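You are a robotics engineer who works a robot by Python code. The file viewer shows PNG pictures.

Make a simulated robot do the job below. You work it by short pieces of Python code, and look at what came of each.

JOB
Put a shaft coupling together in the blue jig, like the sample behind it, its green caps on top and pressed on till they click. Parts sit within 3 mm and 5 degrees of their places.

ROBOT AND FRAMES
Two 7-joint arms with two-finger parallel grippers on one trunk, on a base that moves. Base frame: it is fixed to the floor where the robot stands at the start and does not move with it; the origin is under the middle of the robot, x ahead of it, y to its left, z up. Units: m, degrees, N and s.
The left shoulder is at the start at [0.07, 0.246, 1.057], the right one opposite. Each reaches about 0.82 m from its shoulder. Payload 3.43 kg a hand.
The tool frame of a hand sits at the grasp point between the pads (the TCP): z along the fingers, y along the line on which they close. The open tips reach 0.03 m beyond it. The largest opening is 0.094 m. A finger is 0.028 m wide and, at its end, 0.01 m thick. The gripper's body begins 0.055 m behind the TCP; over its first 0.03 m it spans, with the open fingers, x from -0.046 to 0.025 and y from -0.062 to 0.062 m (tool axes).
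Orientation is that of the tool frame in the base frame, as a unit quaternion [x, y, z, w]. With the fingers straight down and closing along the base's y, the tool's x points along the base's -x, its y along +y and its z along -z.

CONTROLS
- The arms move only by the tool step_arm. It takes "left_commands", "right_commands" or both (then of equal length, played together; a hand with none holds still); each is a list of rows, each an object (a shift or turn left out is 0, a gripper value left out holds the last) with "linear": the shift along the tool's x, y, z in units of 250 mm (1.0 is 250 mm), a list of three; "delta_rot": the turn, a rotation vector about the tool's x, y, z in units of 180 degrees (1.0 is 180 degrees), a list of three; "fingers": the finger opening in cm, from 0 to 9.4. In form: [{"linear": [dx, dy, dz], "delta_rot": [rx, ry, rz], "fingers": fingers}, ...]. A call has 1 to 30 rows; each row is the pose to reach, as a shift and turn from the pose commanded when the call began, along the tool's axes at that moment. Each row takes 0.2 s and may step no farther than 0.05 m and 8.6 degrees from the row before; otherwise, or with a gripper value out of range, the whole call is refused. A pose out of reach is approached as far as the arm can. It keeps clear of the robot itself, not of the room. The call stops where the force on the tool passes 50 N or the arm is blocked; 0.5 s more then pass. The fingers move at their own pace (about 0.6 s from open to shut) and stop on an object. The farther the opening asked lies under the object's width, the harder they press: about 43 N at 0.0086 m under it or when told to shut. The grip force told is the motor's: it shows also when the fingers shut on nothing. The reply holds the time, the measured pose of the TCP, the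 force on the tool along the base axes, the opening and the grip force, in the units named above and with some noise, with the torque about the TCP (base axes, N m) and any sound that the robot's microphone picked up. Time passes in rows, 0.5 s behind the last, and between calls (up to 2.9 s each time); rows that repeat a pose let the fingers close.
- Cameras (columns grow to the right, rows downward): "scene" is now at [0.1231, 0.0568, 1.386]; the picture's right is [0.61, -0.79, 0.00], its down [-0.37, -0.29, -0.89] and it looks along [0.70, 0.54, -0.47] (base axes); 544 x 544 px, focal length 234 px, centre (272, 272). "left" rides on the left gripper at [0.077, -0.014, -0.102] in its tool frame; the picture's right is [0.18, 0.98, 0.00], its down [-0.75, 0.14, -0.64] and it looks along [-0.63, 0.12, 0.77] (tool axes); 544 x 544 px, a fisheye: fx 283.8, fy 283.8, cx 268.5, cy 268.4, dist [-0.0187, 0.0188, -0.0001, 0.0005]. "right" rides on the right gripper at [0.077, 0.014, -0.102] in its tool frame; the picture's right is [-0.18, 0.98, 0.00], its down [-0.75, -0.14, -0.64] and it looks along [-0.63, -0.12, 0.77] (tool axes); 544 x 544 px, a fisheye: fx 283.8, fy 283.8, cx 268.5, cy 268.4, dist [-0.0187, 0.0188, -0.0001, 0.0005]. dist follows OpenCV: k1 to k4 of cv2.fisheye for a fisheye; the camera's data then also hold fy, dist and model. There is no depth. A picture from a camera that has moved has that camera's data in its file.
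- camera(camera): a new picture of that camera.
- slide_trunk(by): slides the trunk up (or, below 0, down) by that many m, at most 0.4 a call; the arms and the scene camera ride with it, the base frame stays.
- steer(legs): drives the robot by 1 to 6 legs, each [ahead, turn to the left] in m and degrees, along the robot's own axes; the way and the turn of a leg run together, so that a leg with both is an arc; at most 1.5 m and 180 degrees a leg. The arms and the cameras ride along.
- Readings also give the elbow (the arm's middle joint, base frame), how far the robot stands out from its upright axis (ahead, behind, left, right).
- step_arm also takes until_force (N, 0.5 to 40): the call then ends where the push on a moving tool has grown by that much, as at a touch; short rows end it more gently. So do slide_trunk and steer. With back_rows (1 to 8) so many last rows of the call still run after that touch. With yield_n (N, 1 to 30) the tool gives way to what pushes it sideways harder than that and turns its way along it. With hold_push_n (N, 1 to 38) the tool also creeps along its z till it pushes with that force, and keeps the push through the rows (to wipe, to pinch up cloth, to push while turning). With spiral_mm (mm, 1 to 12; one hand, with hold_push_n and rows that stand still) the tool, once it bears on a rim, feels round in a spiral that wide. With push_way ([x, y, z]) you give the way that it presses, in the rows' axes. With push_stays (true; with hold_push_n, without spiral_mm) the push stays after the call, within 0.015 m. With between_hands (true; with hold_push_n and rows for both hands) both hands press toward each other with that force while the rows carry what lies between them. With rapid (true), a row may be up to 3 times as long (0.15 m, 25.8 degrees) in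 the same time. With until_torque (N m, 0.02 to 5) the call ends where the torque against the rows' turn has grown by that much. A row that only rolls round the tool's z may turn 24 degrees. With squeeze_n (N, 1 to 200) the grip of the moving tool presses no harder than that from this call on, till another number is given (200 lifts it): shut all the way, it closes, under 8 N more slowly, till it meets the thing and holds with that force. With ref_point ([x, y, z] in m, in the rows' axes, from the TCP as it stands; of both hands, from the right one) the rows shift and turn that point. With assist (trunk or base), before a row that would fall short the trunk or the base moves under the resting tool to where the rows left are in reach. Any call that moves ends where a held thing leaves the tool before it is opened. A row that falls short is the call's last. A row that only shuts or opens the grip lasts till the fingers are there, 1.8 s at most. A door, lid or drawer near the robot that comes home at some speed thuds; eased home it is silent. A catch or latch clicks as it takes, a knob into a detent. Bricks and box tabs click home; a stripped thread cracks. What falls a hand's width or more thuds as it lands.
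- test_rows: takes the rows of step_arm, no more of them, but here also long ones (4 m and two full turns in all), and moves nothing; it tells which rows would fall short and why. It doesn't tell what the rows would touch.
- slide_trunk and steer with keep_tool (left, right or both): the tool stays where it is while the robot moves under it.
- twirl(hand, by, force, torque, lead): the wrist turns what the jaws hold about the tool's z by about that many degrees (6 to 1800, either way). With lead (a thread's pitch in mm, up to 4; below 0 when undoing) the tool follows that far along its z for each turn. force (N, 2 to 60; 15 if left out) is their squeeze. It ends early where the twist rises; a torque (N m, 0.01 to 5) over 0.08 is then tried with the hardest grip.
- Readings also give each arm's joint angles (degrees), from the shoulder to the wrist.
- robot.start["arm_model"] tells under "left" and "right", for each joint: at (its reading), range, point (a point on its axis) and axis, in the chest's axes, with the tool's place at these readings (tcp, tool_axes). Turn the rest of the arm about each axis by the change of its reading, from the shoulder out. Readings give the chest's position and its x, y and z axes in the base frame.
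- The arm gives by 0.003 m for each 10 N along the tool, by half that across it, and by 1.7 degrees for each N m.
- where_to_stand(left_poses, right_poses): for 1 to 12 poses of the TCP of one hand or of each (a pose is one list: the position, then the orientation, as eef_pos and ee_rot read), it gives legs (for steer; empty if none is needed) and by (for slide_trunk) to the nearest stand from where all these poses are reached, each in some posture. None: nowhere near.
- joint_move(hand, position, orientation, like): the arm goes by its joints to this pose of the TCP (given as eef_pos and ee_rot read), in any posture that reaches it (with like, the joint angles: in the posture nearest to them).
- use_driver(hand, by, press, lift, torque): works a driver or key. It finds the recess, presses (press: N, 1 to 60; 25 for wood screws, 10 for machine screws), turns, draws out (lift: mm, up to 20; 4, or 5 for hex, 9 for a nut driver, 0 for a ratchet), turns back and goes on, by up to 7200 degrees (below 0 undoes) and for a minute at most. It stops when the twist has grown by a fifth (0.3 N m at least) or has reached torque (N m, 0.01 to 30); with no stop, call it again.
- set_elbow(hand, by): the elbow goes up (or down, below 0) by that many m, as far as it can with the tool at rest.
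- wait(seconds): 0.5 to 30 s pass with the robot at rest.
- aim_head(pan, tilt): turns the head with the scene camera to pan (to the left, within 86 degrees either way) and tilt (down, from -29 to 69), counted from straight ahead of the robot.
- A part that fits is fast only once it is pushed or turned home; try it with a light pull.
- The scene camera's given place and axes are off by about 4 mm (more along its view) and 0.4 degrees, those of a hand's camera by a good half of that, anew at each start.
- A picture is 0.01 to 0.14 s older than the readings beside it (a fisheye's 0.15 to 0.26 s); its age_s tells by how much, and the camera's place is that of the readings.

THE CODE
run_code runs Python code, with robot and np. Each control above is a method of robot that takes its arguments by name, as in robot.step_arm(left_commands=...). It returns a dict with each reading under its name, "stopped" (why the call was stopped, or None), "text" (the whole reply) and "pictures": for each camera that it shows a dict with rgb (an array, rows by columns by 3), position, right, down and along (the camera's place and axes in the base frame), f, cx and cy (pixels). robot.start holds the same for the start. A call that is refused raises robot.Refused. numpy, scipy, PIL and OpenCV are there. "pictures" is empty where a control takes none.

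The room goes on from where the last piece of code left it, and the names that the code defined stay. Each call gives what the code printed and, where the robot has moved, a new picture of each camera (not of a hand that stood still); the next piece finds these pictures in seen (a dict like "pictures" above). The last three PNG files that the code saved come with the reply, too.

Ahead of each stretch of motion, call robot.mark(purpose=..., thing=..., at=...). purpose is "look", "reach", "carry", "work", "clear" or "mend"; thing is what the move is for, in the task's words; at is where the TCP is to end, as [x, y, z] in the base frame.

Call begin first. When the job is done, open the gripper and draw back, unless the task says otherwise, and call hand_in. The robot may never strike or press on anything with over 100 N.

Request:
begin()

```text
The code runs in /workdir/runs/start0.
time_s: 0.0
left_eef_pos: [0.3934, 0.4578, 1.2197]
left_ee_rot: [0.0, 1.0, 0.0, 0.0]
left_wrist_force: [-0.4, -0.7, -0.4]
left_moment: [0.01, -0.02, 0.04]
left_gripper_width: 0.0941
left_gripper_force: 0.1
left_joint angles: [169.6, -4.3, -43.5, 77.9, 51.3, -120.1, -0.4]
left_elbow: [0.1416, 0.2417, 1.3364]
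right_eef_pos: [0.4232, 0.0084, 1.2178]
right_ee_rot: [0.001, 1.0, -0.001, 0.0]
right_wrist_force: [0.1, 0.5, 0.3]
right_moment: [-0.02, 0.0, 0.04]
right_gripper_width: 0.0941
right_gripper_force: 0.0
right_joint angles: [142.5, 6.8, 77.9, 64.5, 87.4, 137.9, -172.2]
right_elbow: [0.2504, -0.2514, 1.2869]
trunk travel left (down, up): [-0.637, 0.203]
robot x, y, heading: [0.0042, 0.0009, -0.2]
stands out: [0.478, 0.272, 0.52, 0.325]
chest position: [-0.0006, 0.0004, 1.0562]
chest axes: [[1.0, 0.0, -0.0001], [0.0, 1.0, -0.0001], [0.0001, 0.0001, 1.0]]
head pan, tilt: [37.9, 27.7]
at 0 s; pictures: scene, right, left
```

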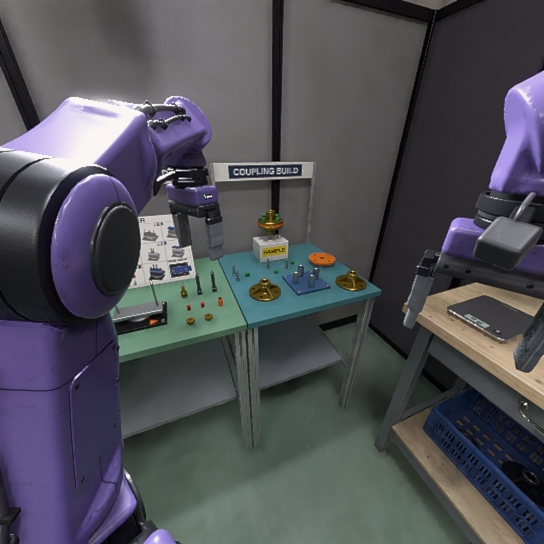

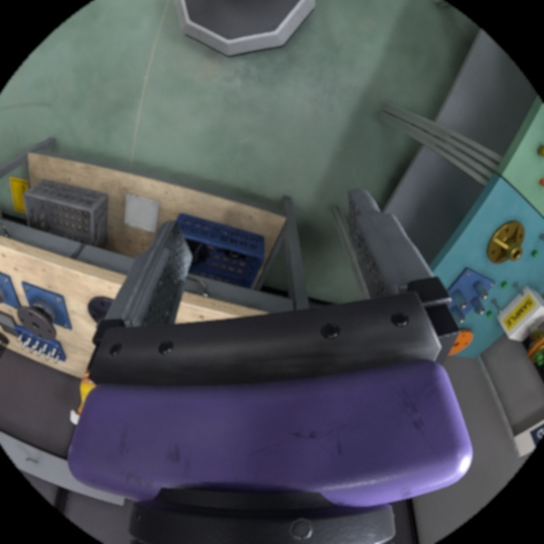

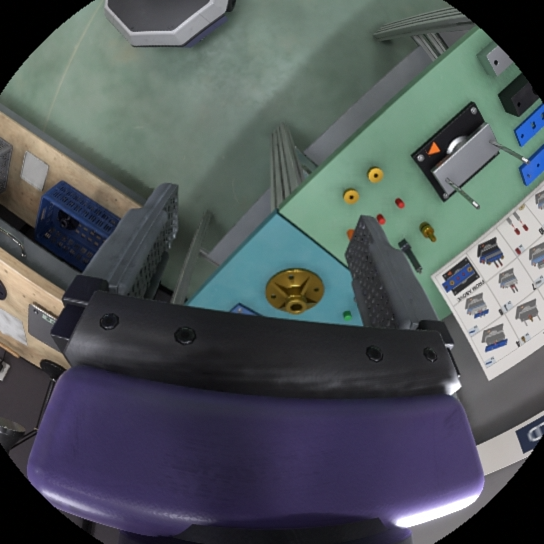

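```python
import cv2, json
from PIL import Image
print(robot.start.keys())
for k,v in robot.start.items():
    if k not in('pictures','text'): print(k,v)
for k,p in robot.start['pictures'].items():
    print(k,{a:b for a,b in p.items() if a!='rgb'})
def crop(p,box,name,s=4):
    im=Image.fromarray(p['rgb'] if isinstance(p,dict) else p).crop(box)
    im=im.resize((im.width*s,im.height*s),Image.BICUBIC); im.save(name)
crop(robot.start['pictures']['scene'],(210,190,400,330),'a.png',6)
crop(robot.start['pictures']['right'],(420,180,544,420),'b.png',4)
print([m for m in dir(robot) if not m.startswith('_')])
```

```text
dict_keys(['stopped', 'text', 'time_s', 'left_eef_pos', 'left_ee_rot', 'left_wrist_force', 'left_moment', 'left_gripper_width', 'left_gripper_force', 'left_joint angles', 'left_elbow', 'right_eef_pos', 'right_ee_rot', 'right_wrist_force', 'right_moment', 'right_gripper_width', 'right_gripper_force', 'right_joint angles', 'right_elbow', 'trunk travel left (down, up)', 'robot x, y, heading', 'stands out', 'chest position', 'chest axes', 'head pan, tilt', 'pictures', 'arm_model'])
stopped None
time_s 0.0
left_eef_pos [0.3934, 0.4578, 1.2197]
left_ee_rot [0.0, 1.0, 0.0, 0.0]
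left_wrist_force [-0.4, -0.7, -0.4]
left_moment [0.01, -0.02, 0.04]
left_gripper_width 0.0941
left_gripper_force 0.1
left_joint angles [169.6, -4.3, -43.5, 77.9, 51.3, -120.1, -0.4]
left_elbow [0.1416, 0.2417, 1.3364]
right_eef_pos [0.4232, 0.0084, 1.2178]
right_ee_rot [0.001, 1.0, -0.001, 0.0]
right_wrist_force [0.1, 0.5, 0.3]
right_moment [-0.02, 0.0, 0.04]
right_gripper_width 0.0941
right_gripper_force 0.0
right_joint angles [142.5, 6.8, 77.9, 64.5, 87.4, 137.9, -172.2]
right_elbow [0.2504, -0.2514, 1.2869]
trunk travel left (down, up) [-0.637, 0.203]
robot x, y, heading [0.0042, 0.0009, -0.2]
stands out [0.478, 0.272, 0.52, 0.325]
chest position [-0.0006, 0.0004, 1.0562]
chest axes [[1.0, 0.0, -0.0001], [0.0, 1.0, -0.0001], [0.0001, 0.0001, 1.0]]
head pan, tilt [37.9, 27.7]
arm_model {'left': {'at': [169.6, -4.3, -43.5, 77.94, 51.3, -120.11, -0.42], 'range': [[-66.0, 170.0], [-23.0, 147.0], [-147.0, 147.0], [2.0, 144.0], [-164.0, 164.0], [-164.0, 164.0], [-172.0, 172.0]], 'point': [[0.0699, 0.1769, 0.0001], [0.0699, 0.2462, 0.0001], [0.0855, 0.2396, 0.0853], [0.1434, 0.2448, 0.2817], [0.2238, 0.3085, 0.3242], [0.3931, 0.4576, 0.353], [0.3932, 0.4576, 0.298]], 'axis': [[0.0, -1.0, -0.0001], [-0.9836, 0.0, 0.1804], [-0.1799, 0.0752, -0.9808], [-0.6672, 0.7234, 0.1778], [-0.7445, -0.6555, -0.1267], [0.0057, -0.8661, 0.4998], [-0.0006, -0.0004, 1.0]], 'slides': [False, False, False, False, False, False, False], 'tcp': [0.3933, 0.4576, 0.163], 'tool_axes': [[-1.0, 0.0004, -0.0006], [0.0004, 1.0, 0.0004], [0.0006, 0.0004, -1.0]]}, 'right': {'at': [142.5, 6.76, 77.89, 64.51, 87.42, 137.87, -172.19], 'range': [[-66.0, 170.0], [-23.0, 147.0], [-147.0, 147.0], [2.0, 144.0], [-164.0, 164.0], [-164.0, 164.0], [-172.0, 172.0]], 'point': [[0.0699, -0.1772, 0.0001], [0.0699, -0.2464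, 0.0], [0.1224, -0.2566, 0.0685], [0.2519, -0.2517, 0.2271], [0.3158, -0.1789, 0.2814], [0.4235, 0.0089, 0.3511], [0.4234, 0.009, 0.2961]], 'axis': [[0.0, -1.0, -0.0001], [0.7934, 0.0001, -0.6087], [0.6045, -0.1178, 0.7879], [-0.7607, 0.2082, 0.6148], [0.4736, 0.8258, 0.3063], [-0.1175, 0.8584, -0.4994], [-0.0006, 0.0008, -1.0]], 'slides': [False, False, False, False, False, False, False], 'tcp': [0.4234, 0.0091, 0.1611], 'tool_axes': [[-1.0, 0.0004, 0.0006], [0.0004, 1.0, 0.0008], [-0.0006, 0.0008, -1.0]]}}
scene {'position': array([0.1231, 0.0568, 1.386 ]), 'right': array([ 0.6136, -0.7896,  0.    ]), 'down': array([-0.3674, -0.2855, -0.8852]), 'along': array([ 0.6989,  0.5431, -0.4653]), 'f': 233.7, 'cx': 272.0, 'cy': 272.0, 'age_s': 0.049}
right {'position': array([0.3471, 0.0237, 1.3197]), 'right': array([1.857e-01, 9.826e-01, 9.000e-04]), 'down': array([ 0.7546, -0.1431,  0.6404]), 'along': array([ 0.6293, -0.1182, -0.7681]), 'f': 283.8, 'cx': 268.5, 'cy': 268.4, 'fy': 283.8, 'dist': array([-0.0187,  0.0188, -0.0001,  0.0005]), 'model': 'fisheye', 'age_s': 0.19}
left {'position': array([0.316 , 0.4449, 1.3215]), 'right': array([-1.841e-01,  9.829e-01, -4.000e-04]), 'down': array([0.753 , 0.1413, 0.6426]), 'along': array([ 0.6317,  0.118 , -0.7662]), 'f': 283.8, 'cx': 268.5, 'cy': 268.4, 'fy': 283.8, 'dist': array([-0.0187,  0.0188, -0.0001,  0.0005]), 'model': 'fisheye', 'age_s': 0.224}
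['Refused', 'start']
at 0 s; pictures: a.png, b.png
```

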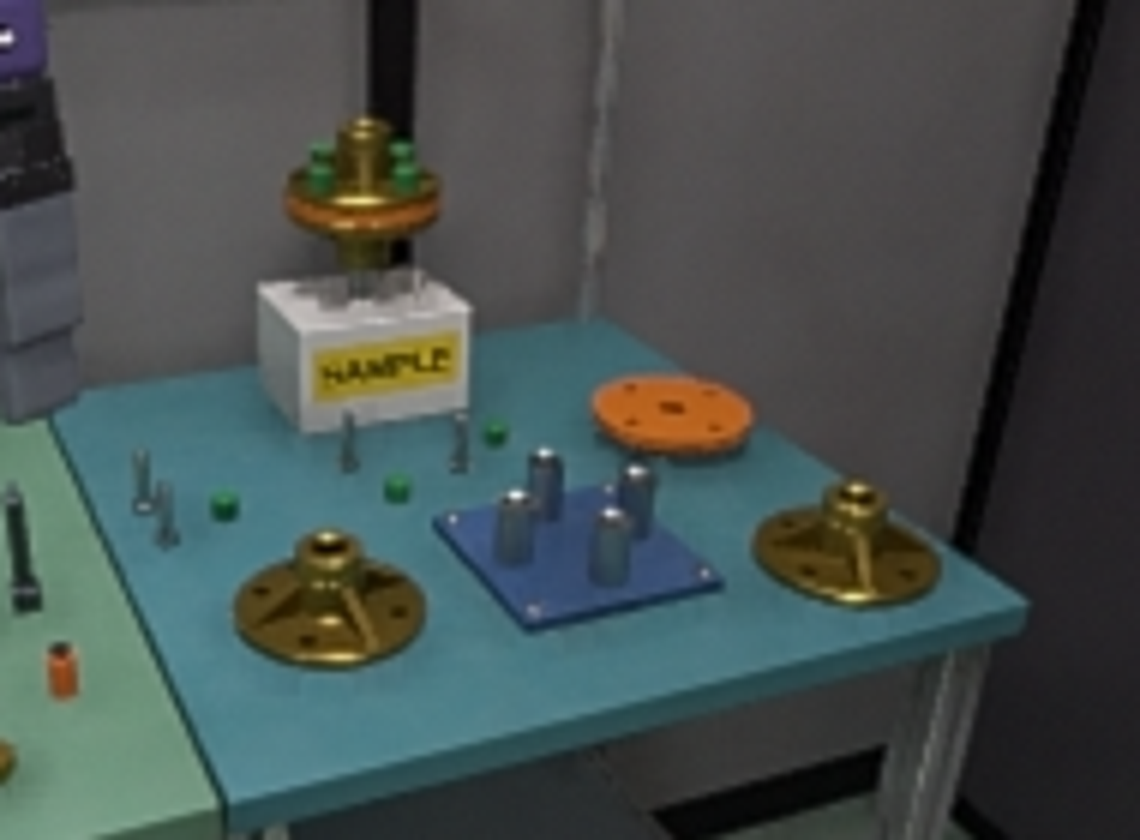

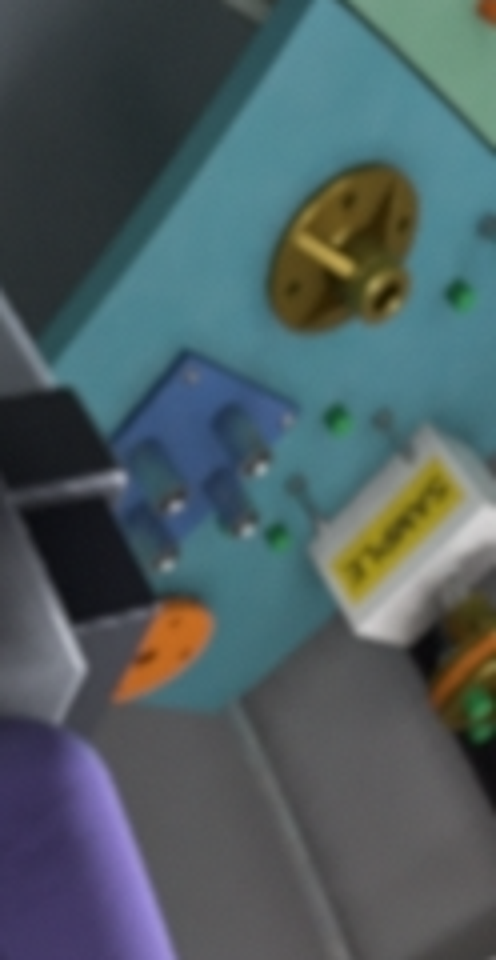

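```python
from scipy.spatial.transform import Rotation as Rot
from scipy.optimize import least_squares
np.set_printoptions(precision=4,suppress=True,linewidth=160)
def camR(p):
    M=np.array([p['right'],p['down'],p['along']],float).T
    u,s,vt=np.linalg.svd(M); return u@vt
def ray(p,uv):
    u,v=uv
    x=(u-p['cx'])/p['f']; y=(v-p['cy'])/p.get('fy',p['f'])
    if p.get('model')=='fisheye':
        td=np.hypot(x,y); k=p['dist']; t=td
        for i in range(15):
            t=td/(1+k[0]*t**2+k[1]*t**4+k[2]*t**6+k[3]*t**8)
        d=np.array([np.sin(t)*x/max(td,1e-9),np.sin(t)*y/max(td,1e-9),np.cos(t)])
    else:
        d=np.array([x,y,1.]); d/=np.linalg.norm(d)
    return np.array(p['position'],float),camR(p)@d
def proj(p,P):
    P=np.asarray(P,float); c=(P-p['position'])@camR(p)
    c2=np.atleast_2d(c)
    if p.get('model')=='fisheye':
        r=np.hypot(c2[:,0],c2[:,1]); t=np.arctan2(r,c2[:,2]); k=p['dist']
        td=t*(1+k[0]*t**2+k[1]*t**4+k[2]*t**6+k[3]*t**8)
        xy=c2[:,:2]*(td/np.maximum(r,1e-12))[:,None]
    else: xy=c2[:,:2]/c2[:,2:3]
    o=xy*[p['f'],p.get('fy',p['f'])]+[p['cx'],p['cy']]
    return o[0] if P.ndim==1 else o
def onz(p,uv,z):
    o,d=ray(p,uv); return o+d*(z-o[2])/d[2]
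def tri(*obs):
    A=np.zeros((3,3));b=np.zeros(3);rs=[ray(p,uv) for p,uv in obs]
    for o,d in rs:
        M=np.eye(3)-np.outer(d,d);A+=M;b+=M@o
    X=np.linalg.solve(A,b)
    return X,[round(float(np.linalg.norm(np.cross(X-o,d))),4) for o,d in rs]
S0=robot.start['pictures']
s,l,r=S0['scene'],S0['left'],S0['right']
print('hub top',tri((s,(210+328/6,190+542/6)),(l,(295,305)),(r,(420+386/4,180+297/4))))
print('corner',tri((s,(210+224/6,190+803/6)),(l,(277,211)),(r,(420+325/4,180-2))))
```

```text
hub top (array([0.7629, 0.5882, 0.9004]), [0.0093, 0.0052, 0.0062])
corner (array([0.5732, 0.5099, 0.8433]), [0.0068, 0.0056, 0.0066])
at 0 s; pictures: none, as the robot has not moved
```

```python
def A(x,y): return (210+x/6-0.4,190+y/6-0.4)
zt=0.85
for n,xy in dict(cFL=(224,803),cFR=(1027,600),cBR=(595,315),cBL=(50,400),flL=(330,610),flR=(846,553),jig=(575,555),jFL=(530,622),jFR=(722,580),jBL=(433,520),disc=(672,430),p1=(143,505),p2=(166,540),p3=(349,465),p4=(459,465),c1=(225,510),c2=(397,493),c3=(495,438),boxFL=(305,433),boxFR=(468,407)).items():
    print(n,onz(s,A(*xy),zt))
print('green table front', onz(s,(120,358),zt))
print('legs',onz(s,(250,448),0),onz(s,(343,406),0))
print('wood leg',onz(s,(381,449),0),'wood corner',tri((s,(404,300)),(r,(300,312))))
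for uv in [(287,198),(53,140)]: print(onz(r,uv,0))
```

```text
cFL [0.5715 0.5156 0.85  ]
cFR [1.0872 0.2121 0.85  ]
cBR [1.4058 0.7502 0.85  ]
cBL [0.8916 1.0411 0.85  ]
flL [0.7696 0.5991 0.85  ]
flR [1.0728 0.3403 0.85  ]
jig [0.9436 0.5016 0.85  ]
jFL [0.8435 0.4786 0.85  ]
jFR [0.9783 0.3974 0.85  ]
jBL [0.9223 0.6189 0.85  ]
disc [1.191  0.5474 0.85  ]
p1 [0.7987 0.8191 0.85  ]
p2 [0.7694 0.7633 0.85  ]
p3 [0.9576 0.7328 0.85  ]
p4 [1.0154 0.6585 0.85  ]
c1 [0.8332 0.7608 0.85  ]
c2 [0.9416 0.6693 0.85  ]
c3 [1.0792 0.6639 0.85  ]
boxFL [0.9835 0.8041 0.85  ]
boxFR [1.12  0.721 0.85 ]
green table front [0.2347 0.7016 0.85  ]
legs [0.5694 0.5496 0.    ] [1.0843 0.2556 0.    ]
wood leg [0.9857 0.0063 0.    ] wood corner (array([0.4513, 0.0481, 1.2128]), [0.0313, 0.0313])
[0.9854 0.0006 0.    ]
[ 0.3024 -1.1747  0.    ]
at 0 s; pictures: none, as the robot has not moved
```

```python
crop(r,(150,0,340,80),'a.png',5);crop(l,(80,0,270,80),'b.png',5);crop(s,(100,280,544,544),'c.png',2)
print(tri((r,(231,55)),(l,(133,46))),tri((r,(283,46)),(l,(186,45))),tri((r,(185,33)),(l,(107,24))))
th=np.radians(59.5);U=np.array([np.cos(th),np.sin(th),0]);V=np.array([-np.sin(th),np.cos(th),0])
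def q_down(yaw): return (Rot.from_euler('z',yaw,degrees=True)*Rot.from_quat([0,1,0,0])).as_quat().tolist()
q=q_down(59.5)
o=robot.where_to_stand(left_poses=[[0.80,0.82,0.88]+q,[0.957,0.733,0.88]+q,[0.94,0.5,0.95]+q],right_poses=[[1.19,0.547,0.88]+q,[1.07,0.34,0.88]+q,[1.08,0.664,0.87]+q,[0.94,0.5,0.95]+q])
print(o)
for z in (0.8,0.85,0.9,0.95):
    P=onz(s,(404,303),z);print(z,P,P@U,P@V)
    P=onz(s,(543,380),z);print(z,P,P@U,P@V)
    P=onz(r,(120,280),z);print(z,P,P@U,P@V)
```

```text
(array([ 0.2503, -0.0963,  0.1911]), [0.0001, 0.0001]) (array([0.2448, 0.1003, 0.1153]), [0.0029, 0.0029]) (array([ 0.1265, -0.2439,  0.1661]), [0.0183, 0.0183])
{'stopped': None, 'text': 'legs: [[0.0, 16.7], [0.783, 0.0], [0.0, 43.3]]\nby: 0.2', 'legs': [[0.0, 16.7], [0.783, 0.0], [0.0, 43.3]], 'by': 0.2, 'pictures': {}}
0.8 [1.1255 0.1164 0.8   ] 0.671531404164272 -0.9106904555679745
0.8 [ 0.9546 -0.2813  0.8   ] 0.24213935316525895 -0.9652910582866479
0.8 [ 0.7377 -0.4643  0.8   ] -0.02566584570926019 -0.8712955403693634
0.85 [1.04   0.1113 0.85  ] 0.6237402014875886 -0.839576796443931
0.85 [ 0.8837 -0.2524  0.85  ] 0.2309856975021431 -0.8895186446644242
0.85 [ 0.7001 -0.4174  0.85  ] -0.004283026525559563 -0.8150849652315649
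0.9 [0.9544 0.1062 0.9   ] 0.575948998810905 -0.7684631373198874
0.9 [ 0.8127 -0.2236  0.9   ] 0.2198320418390273 -0.8137462310422001
0.9 [ 0.6625 -0.3704  0.9   ] 0.017099792658141197 -0.7588743900937662
0.95 [0.8689 0.1011 0.95  ] 0.5281577961342215 -0.6973494781958437
0.95 [ 0.7418 -0.1947  0.95  ] 0.20867838617591147 -0.7379738174199763
0.95 [ 0.625  -0.3235  0.95  ] 0.03848261184184176 -0.7026638149559676
at 0 s; pictures: scene, a.png, b.png, c.png
```

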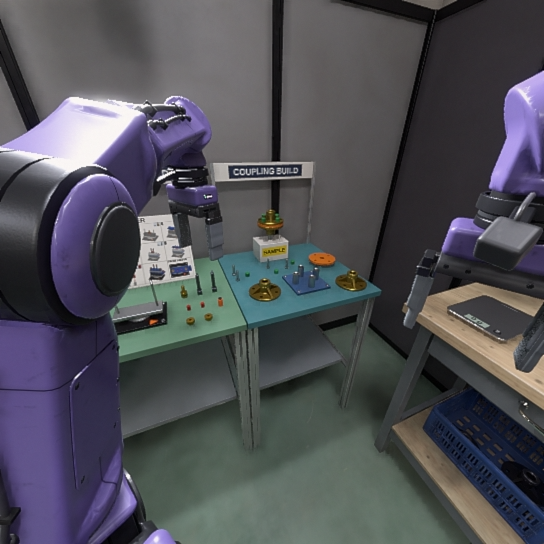

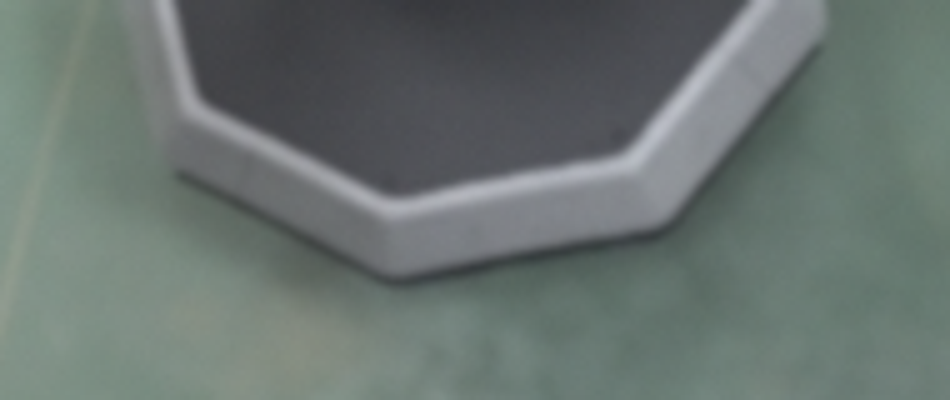

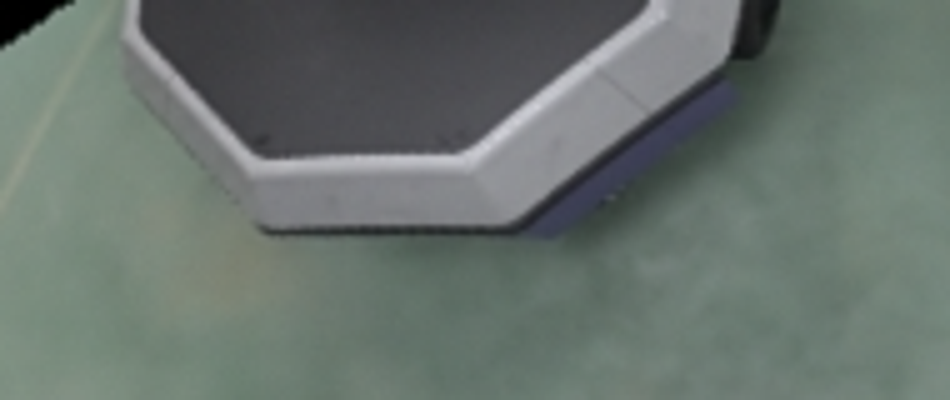

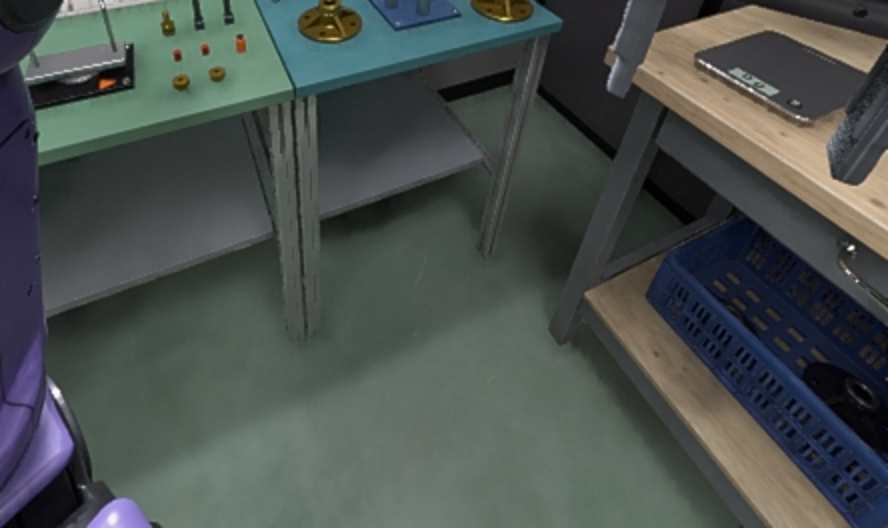

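```python
AM=robot.start['arm_model']
def rodr(a,t):
    K=np.array([[0,-a[2],a[1]],[a[2],0,-a[0]],[-a[1],a[0],0]]);return np.eye(3)+np.sin(t)*K+(1-np.cos(t))*K@K
AMn={h:dict(at=np.array(m['at']),rg=np.array(m['range']),pt=np.array(m['point']),ax=np.array(m['axis'])/np.linalg.norm(m['axis'],axis=1)[:,None],tcp=np.array(m['tcp']),R=Rot.from_matrix(np.array(m['tool_axes']).T).as_matrix()) for h,m in AM.items()}
def fk(h,q,full=False):
    m=AMn[h];R=np.eye(3);t=np.zeros(3);pts=[];axs=[]
    for i in range(7):
        pts.append(R@m['pt'][i]+t);axs.append(R@m['ax'][i])
        Ri=rodr(m['ax'][i],np.radians(q[i]-m['at'][i]))
        t=t+R@(m['pt'][i]-Ri@m['pt'][i]);R=R@Ri
    p=R@m['tcp']+t;Rt=R@m['R']
    return (p,Rt,np.array(pts),np.array(axs)) if full else (p,Rt)
def ik(h,p,R,q0,it=60,mar=2):
    m=AMn[h];q=np.array(q0,float)
    for k in range(it):
        pp,RR,pts,axs=fk(h,q,True)
        e=np.r_[p-pp,0.2*Rot.from_matrix(R@RR.T).as_rotvec()]
        if np.linalg.norm(e)<3e-4: return q,True
        J=np.vstack([np.cross(axs,pp-pts).T,0.2*axs.T])
        dq=J.T@np.linalg.solve(J@J.T+1e-4*np.eye(6),e)
        lim=((q<=m['rg'][:,0]+mar+1e-6)&(dq<0))|((q>=m['rg'][:,1]-mar-1e-6)&(dq>0))
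        if lim.any():
            J[:,lim]=0;dq=J.T@np.linalg.solve(J@J.T+1e-4*np.eye(6),e)
        dq=np.degrees(dq);dq*=min(1,20/np.abs(dq).max())
        q=np.clip(q+dq,m['rg'][:,0]+mar,m['rg'][:,1]-mar)
    return q,False
rng=np.random.default_rng(0)
def iks(h,p,R,n=20):
    m=AMn[h];out=[]
    for i in range(n):
        q,ok=ik(h,p,R,m['at'] if i==0 else rng.uniform(m['rg'][:,0],m['rg'][:,1]))
        if ok: out.append(q)
    return out
RD=Rot.from_quat([0,1,0,0]).as_matrix()
def Rz(a): return Rot.from_euler('z',a,degrees=True).as_matrix()
for ch in (1.056,1.156,1.256):
  for h,P in (('left',(0.63,0.22,0.88)),('left',(0.43,-0.05,0.95)),('right',(0.43,-0.05,0.95)),('right',(0.62,-0.08,0.88)),('right',(0.6,-0.25,0.88)),('right',(0.36,-0.25,0.9))):
    p=np.array(P)-[0,0,ch]
    q,ok=ik(h,p,RD,AMn[h]['at'],200)
    print(ch,h,P,ok,q.round(),fk(h,q,True)[2][3]+[0,0,ch],len(iks(h,p,RD,10)))
for uv in [(100+540/2,280+92/2),(100+690/2,280+222/2)]:
    P=onz(s,uv,0);print('wall',P@U,P@V)
```

```text
1.056 left (0.63, 0.22, 0.88) True [123. -18. -23.  64.  54. -78.   9.] [0.3187 0.1665 1.1844] 4
1.056 left (0.43, -0.05, 0.95) True [159. -21.  33.  93.  24. -68.  54.] [0.1892 0.1271 1.2933] 5
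1.056 right (0.43, -0.05, 0.95) True [ 116.   29.   77.  107.   80.  101. -137.] [ 0.3122 -0.3635  1.1667] 6
1.056 right (0.62, -0.08, 0.88) True [ 103.   12.   69.   58.   80.   98. -168.] [ 0.354  -0.2814  1.1084] 5
1.056 right (0.6, -0.25, 0.88) False [ 123.   33.   40.   78.  100.   80. -170.] [ 0.2943 -0.387   1.1768] 5
1.056 right (0.36, -0.25, 0.9) True [ 122.   75.   64.  136.   65.  107. -155.] [ 0.1604 -0.5199  1.0976] 4
1.156 left (0.63, 0.22, 0.88) True [111. -17. -23.  61.  52. -67.   5.] [0.3403 0.1705 1.2327] 6
1.156 left (0.43, -0.05, 0.95) True [144. -21.  34.  95.   7. -52.  58.] [0.2441 0.127  1.3565] 6
1.156 right (0.43, -0.05, 0.95) True [ 106.   28.   71.  109.   74.   89. -129.] [ 0.3297 -0.3597  1.2221] 2
1.156 right (0.62, -0.08, 0.88) True [  92.   11.   68.   55.   79.   88. -164.] [ 0.3596 -0.2741  1.1562] 4
1.156 right (0.6, -0.25, 0.88) False [ 104.   33.   51.   74.   90.   77. -170.] [ 0.3213 -0.3861  1.2005] 3
code5:25: RuntimeWarning: divide by zero encountered in scalar divide
  dq=np.degrees(dq);dq*=min(1,20/np.abs(dq).max())
1.156 right (0.36, -0.25, 0.9) True [ 110.   73.   56.  135.   57.   90. -146.] [ 0.1755 -0.5169  1.1765] 5
1.256 left (0.63, 0.22, 0.88) True [ 96. -15. -25.  50.  50. -60.   5.] [0.3543 0.1845 1.2584] 4
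1.256 left (0.43, -0.05, 0.95) True [126. -21.  33.  91. -15. -43.  68.] [0.2983 0.1281 1.3924] 5
1.256 right (0.43, -0.05, 0.95) True [  96.   25.   65.  106.   67.   79. -123.] [ 0.3429 -0.3459  1.2726] 5
1.256 right (0.62, -0.08, 0.88) True [  80.    5.   67.   42.   79.   79. -166.] [ 0.3545 -0.243   1.1953] 7
1.256 right (0.6, -0.25, 0.88) True [  84.   32.   65.   64.   78.   74. -170.] [ 0.3271 -0.3773  1.2185] 6
1.256 right (0.36, -0.25, 0.9) True [  96.   66.   51.  127.   50.   74. -136.] [ 0.2091 -0.502   1.2527] 2
wall 1.286888237803079 -1.4773734348720249
wall 0.6098182810576137 -1.480154635274113
at 0 s; pictures: none, as the robot has not moved
```

```python
robot.mark(purpose='reach',thing='blue jig',at=[0.89,0.53,1.22])
o=robot.steer(legs=[[0.39,0],[0.34,59.7]]);print(o['text'])
o=robot.aim_head(pan=-4,tilt=52);print(o['text'])
```

```text
time_s: 5.6
left_eef_pos: [0.4725, 0.7323, 1.2192]
left_ee_rot: [-0.501, 0.866, 0.0, 0.0]
left_wrist_force: [-0.3, 0.8, 0.1]
left_moment: [0.02, -0.02, 0.01]
left_gripper_width: 0.0941
left_gripper_force: 0.1
left_joint angles: [169.6, -4.3, -43.5, 78.0, 51.2, -120.1, -0.4]
left_elbow: [0.5339, 0.4097, 1.3355]
right_eef_pos: [0.8776, 0.5342, 1.2167]
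right_ee_rot: [-0.501, 0.866, 0.0, -0.001]
right_wrist_force: [-0.4, 0.7, -0.3]
right_moment: [-0.03, -0.02, -0.01]
right_gripper_width: 0.0941
right_gripper_force: 0.1
right_joint angles: [142.5, 6.8, 77.8, 64.4, 87.4, 137.9, -172.3]
right_elbow: [1.0194, 0.255, 1.2835]
trunk travel left (down, up): [-0.637, 0.203]
robot x, y, heading: [0.676, 0.1641, 60.4]
stands out: [0.479, 0.272, 0.52, 0.324]
chest position: [0.6723, 0.1647, 1.0575]
chest axes: [[0.4986, 0.8669, -0.0004], [-0.8669, 0.4986, -0.0004], [-0.0002, 0.0005, 1.0]]
head pan, tilt: [37.9, 27.7]
time_s: 7.0
left_eef_pos: [0.4726, 0.7318, 1.2194]
left_ee_rot: [-0.501, 0.866, 0.0, 0.0]
left_wrist_force: [0.0, 0.5, 0.3]
left_moment: [0.01, -0.03, 0.0]
left_gripper_width: 0.0941
left_gripper_force: 0.1
left_joint angles: [169.6, -4.3, -43.5, 78.0, 51.2, -120.1, -0.4]
left_elbow: [0.5339, 0.4097, 1.3355]
right_eef_pos: [0.8777, 0.5338, 1.2167]
right_ee_rot: [-0.501, 0.866, 0.0, -0.001]
right_wrist_force: [-0.4, 0.4, -0.3]
right_moment: [-0.02, -0.01, 0.0]
right_gripper_width: 0.0941
right_gripper_force: 0.1
right_joint angles: [142.5, 6.7, 77.9, 64.4, 87.4, 137.9, -172.3]
right_elbow: [1.0163, 0.2563, 1.2847]
trunk travel left (down, up): [-0.637, 0.203]
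robot x, y, heading: [0.676, 0.1641, 60.4]
stands out: [0.478, 0.272, 0.52, 0.325]
chest position: [0.6724, 0.1644, 1.0576]
chest axes: [[0.4985, 0.8669, -0.0001], [-0.8669, 0.4985, -0.0001], [0.0, 0.0002, 1.0]]
head pan, tilt: [-4.0, 51.9]
at 7 s; pictures: scene, right, left
```

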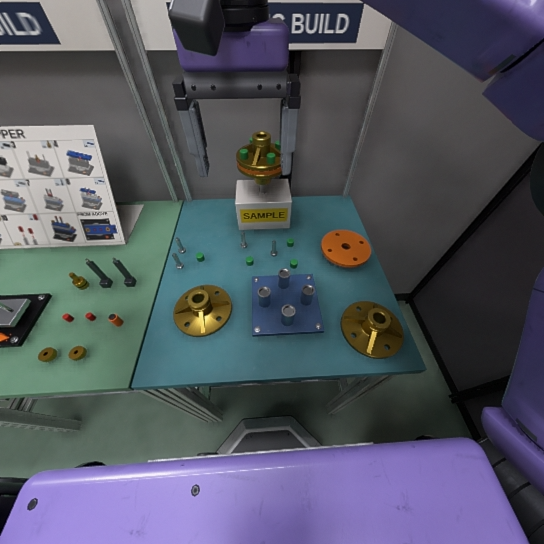

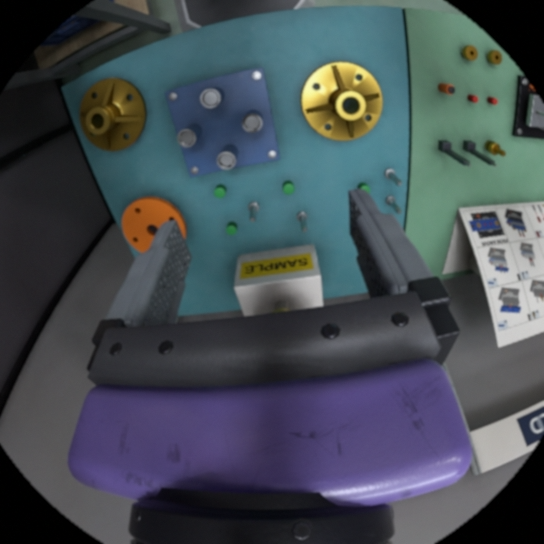

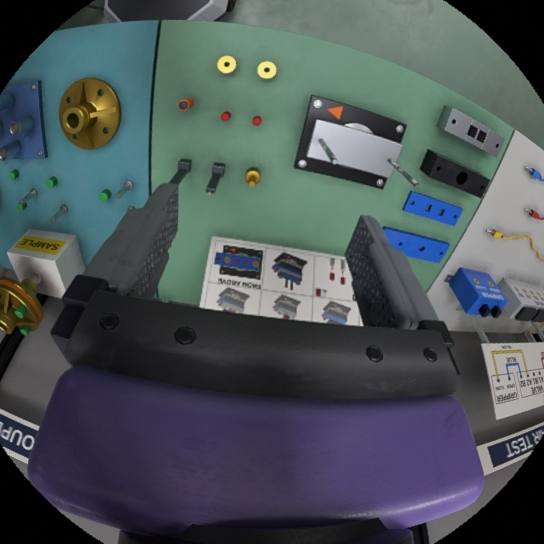

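```python
def snap(c,n=6):
    ps=[robot.camera(camera=c)['pictures'][c] for i in range(n)]
    p=dict(ps[-1]);p['rgb']=np.mean([x['rgb'].astype(float) for x in ps],0).round().astype(np.uint8)
    for k in('position','right','down','along'): p[k]=np.mean([x[k] for x in ps],0)
    return p
S1={c:snap(c) for c in('scene','left','right')}
for c in S1: print(c,S1[c]['position'],S1[c]['along'])
crop(S1['scene'],(220,120,380,280),'a.png',7)
crop(S1['scene'],(160,220,420,380),'b.png',5)
crop(S1['right'],(70,50,410,270),'c.png',4)
print(robot.camera(camera='left').keys())
```

```text
scene [0.7411 0.2699 1.3499] [ 0.3439  0.512  -0.7871]
left [0.4469 0.6585 1.321 ] [ 0.2131  0.6068 -0.7658]
right [0.8266 0.4758 1.3195] [ 0.4172  0.4858 -0.7681]
dict_keys(['stopped', 'text', 'taken', 'pictures'])
at 7 s; pictures: a.png, b.png, c.png
```

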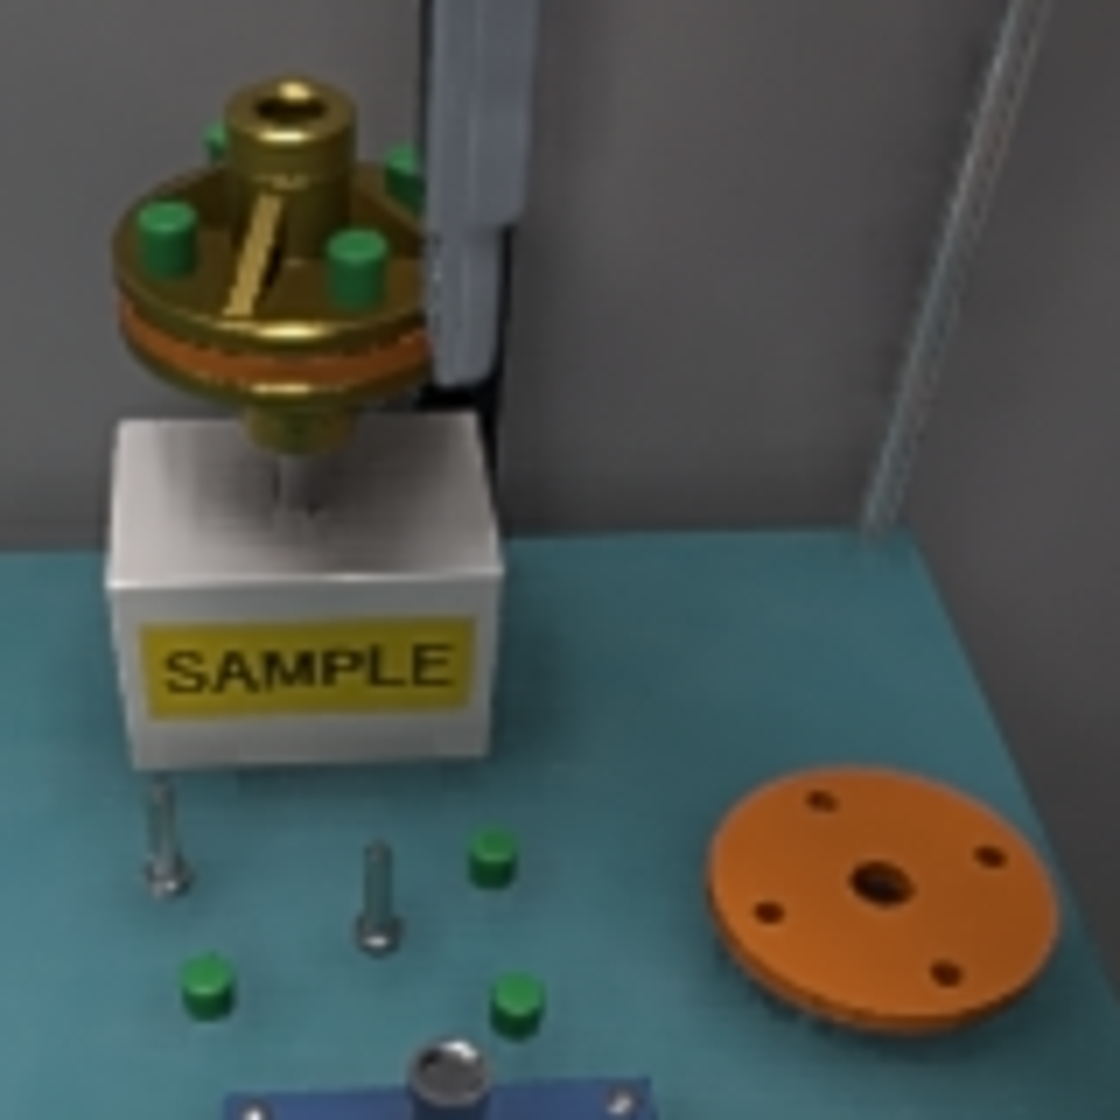

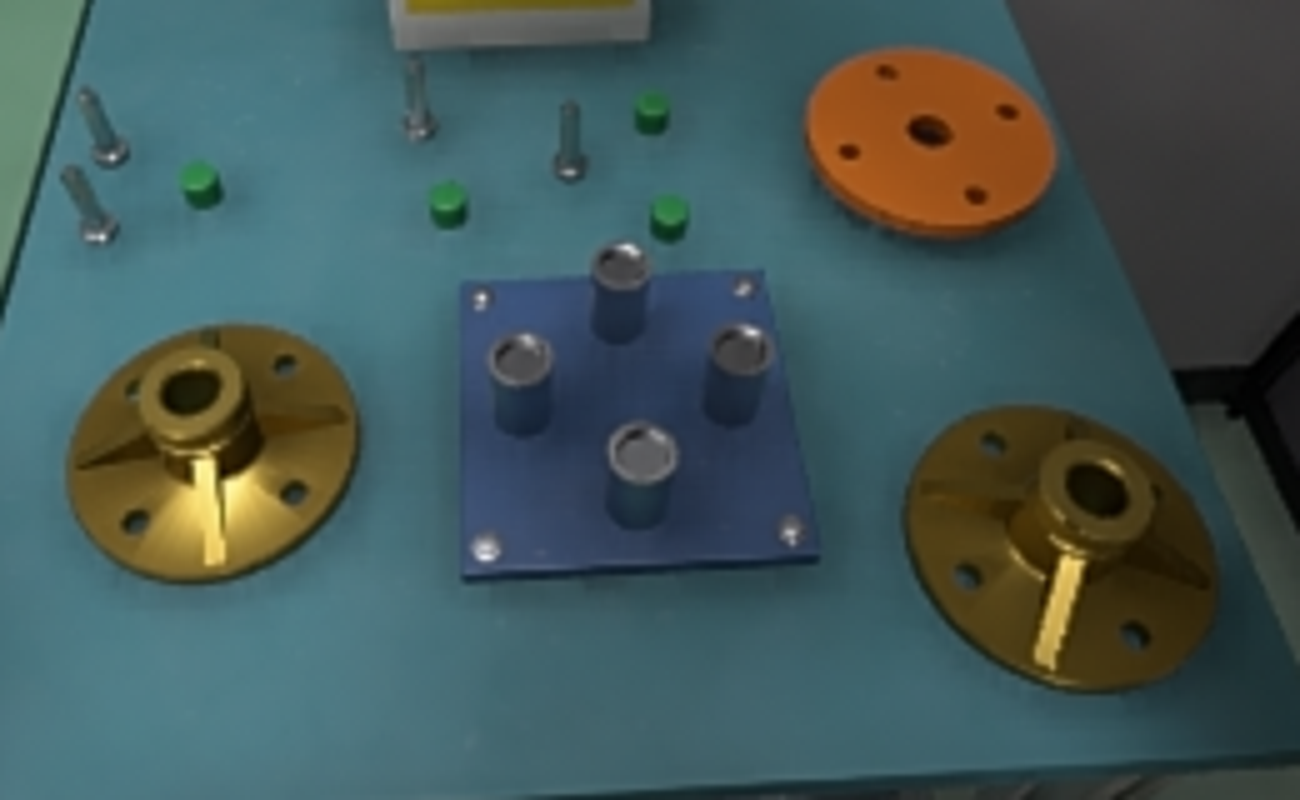

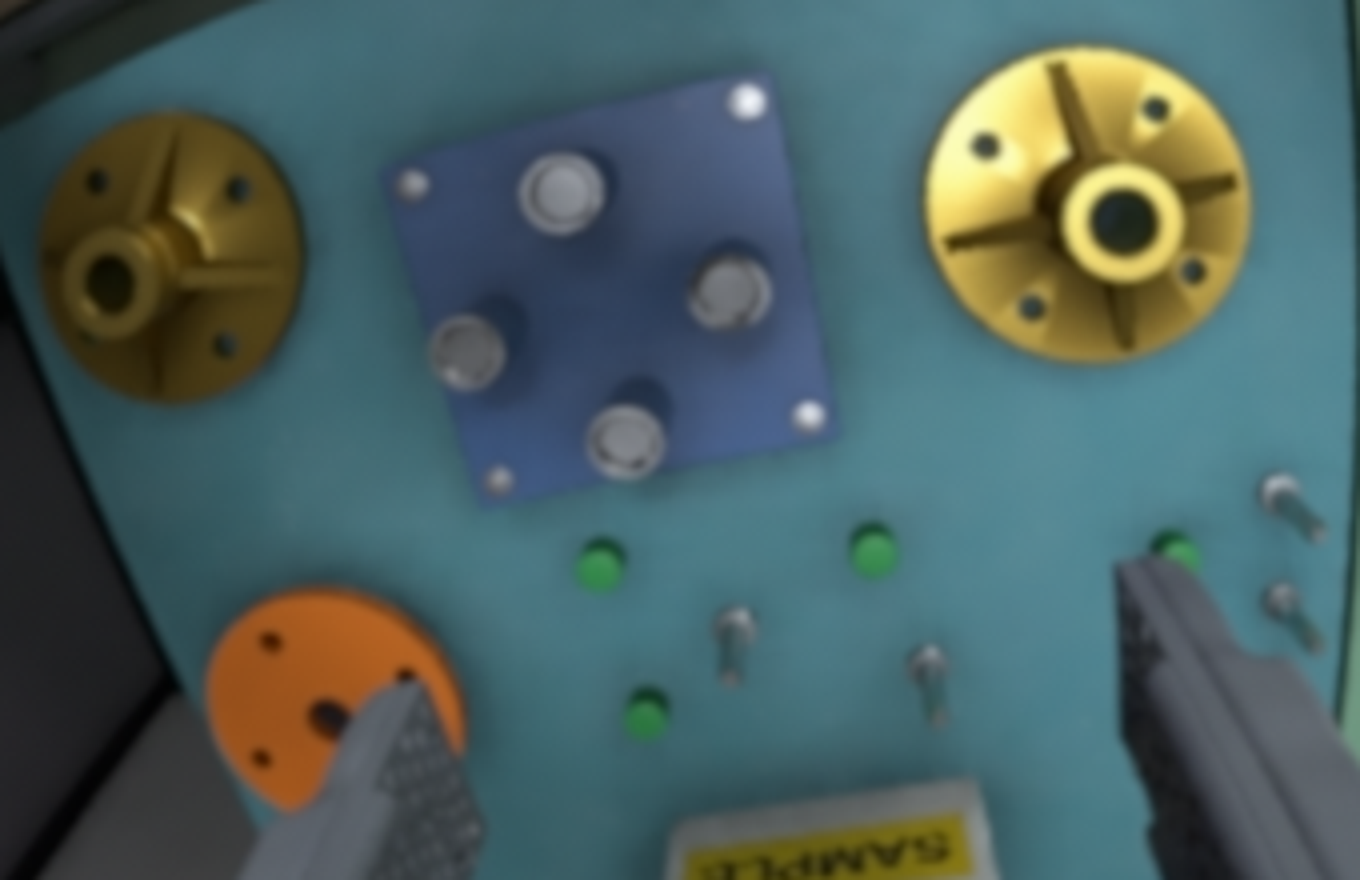

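```python
crop(S1['left'],(0,60,160,240),'a.png',6)
crop(S1['left'],(0,220,110,350),'b.png',8)
th=np.radians(60);RT=Rz(60)
def T(P): return np.asarray(P)@RT   # base -> table frame (u ahead, v left)
def B(P): return RT@np.asarray(P,float)
def px(box,s): return lambda x,y:(box[0]+(x+0.5)/s-0.5,box[1]+(y+0.5)/s-0.5)
sb=px((160,220),5);rc=px((70,50),4)
obs={'postF':((642,452),(562,193)),'postL':((520,358),(729,293)),'postR':((741,348),(467,352)),'postB':((621,264),(626,442)),
'sFL':((486,547),(747,102)),'sFR':((791,532),(413,185)),'sBL':((481,298),(808,415)),'sBR':((743,287),(500,480)),
'hubL':((191,390),(1123,222)),'hubR':((1097,488),(111,283)),
'hL1':((135,520),(1155,108)),'hL2':((293,491),(986,146)),'hL3':((285,363),(1032,307)),
'hR1':((993,442),(225,345)),'hR2':((967,575),(238,188)),'hR3':((1135,634),(97,181)),
'dC':((929,131),(330,719)),'d1':((976,195),(270,641)),'d2':((1008,112),(261,759)),'d3':((849,151),(406,677)),
'c2':((448,198),(874,553)),'c3':((669,211),(600,570)),'c4':((652,105),(646,718)),'c1':((199,177),(1181,556)),
'p3t':((413,58),(939,717)),'p4t':((570,104),(731,677)),'p1t':((87,92),(1313,642)),'p2t':((70,172),(1318,533)),
'p3b':((420,126),(929,664)),'p4b':((569,166),(737,625)),'p1b':((111,151),(1281,600)),'p2b':((99,229),(1279,493))}
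for k,(a,b) in obs.items():
    X,e=tri((S1['scene'],sb(*a)),(S1['right'],rc(*b)));print(k,T(X),e)
```

```text
postF [ 0.8433 -0.56    0.9126] [0.0032, 0.0032]
postL [ 0.8927 -0.511   0.9144] [0.0034, 0.0034]
postR [ 0.8915 -0.6092  0.9147] [0.0026, 0.0026]
postB [ 0.9392 -0.5598  0.9189] [0.0027, 0.0027]
sFL [ 0.8259 -0.4924  0.8664] [0.0042, 0.0042]
sFR [ 0.8248 -0.6272  0.8646] [0.0029, 0.0029]
sBL [ 0.9544 -0.4936  0.8775] [0.0039, 0.0039]
sBR [ 0.9559 -0.6259  0.873 ] [0.0027, 0.0027]
hubL [ 0.8869 -0.3677  0.9113] [0.0048, 0.0048]
hubR [ 0.8169 -0.7479  0.9061] [0.0017, 0.0017]
hL1 [ 0.8474 -0.3383  0.8689] [0.0054, 0.0054]
hL2 [ 0.8573 -0.4067  0.869 ] [0.0049, 0.0049]
hL3 [ 0.9241 -0.3984  0.8734] [0.0045, 0.0045]
hR1 [ 0.8628 -0.7296  0.8662] [0.0024, 0.0024]
hR2 [ 0.7998 -0.7001  0.8646] [0.0028, 0.0028]
hR3 [ 0.7699 -0.7646  0.8626] [0.0028, 0.0028]
dC [ 1.0423 -0.7398  0.8901] [0.0015, 0.0015]
d1 [ 0.9969 -0.7537  0.8875] [0.0016, 0.0016]
d2 [ 1.0569 -0.7892  0.8869] [0.0013, 0.0013]
d3 [ 1.0291 -0.6924  0.8917] [0.0018, 0.0018]
c2 [ 1.0172 -0.4777  0.883 ] [0.0035, 0.0035]
c3 [ 1.0039 -0.5935  0.8793] [0.0028, 0.0028]
c4 [ 1.0763 -0.5917  0.8866] [0.0021, 0.0021]
c1 [ 1.0357 -0.3467  0.8878] [0.0042, 0.0042]
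p3t [ 1.0694 -0.463   0.9353] [0.0027, 0.0027]
p4t [ 1.0432 -0.5431  0.9226] [0.0024, 0.0024]
p1t [ 1.0644 -0.2964  0.9248] [0.0059, 0.0059]
p2t [ 1.0199 -0.2915  0.9122] [0.0055, 0.0055]
p3b [ 1.0777 -0.4617  0.877 ] [0.0034, 0.0034]
p4b [ 1.0449 -0.5431  0.8734] [0.0025, 0.0025]
p1b [ 1.0697 -0.2926  0.8754] [0.0056, 0.0056]
p2b [ 1.0193 -0.2923  0.8681] [0.0053, 0.0053]
at 7 s; pictures: a.png, b.png
```

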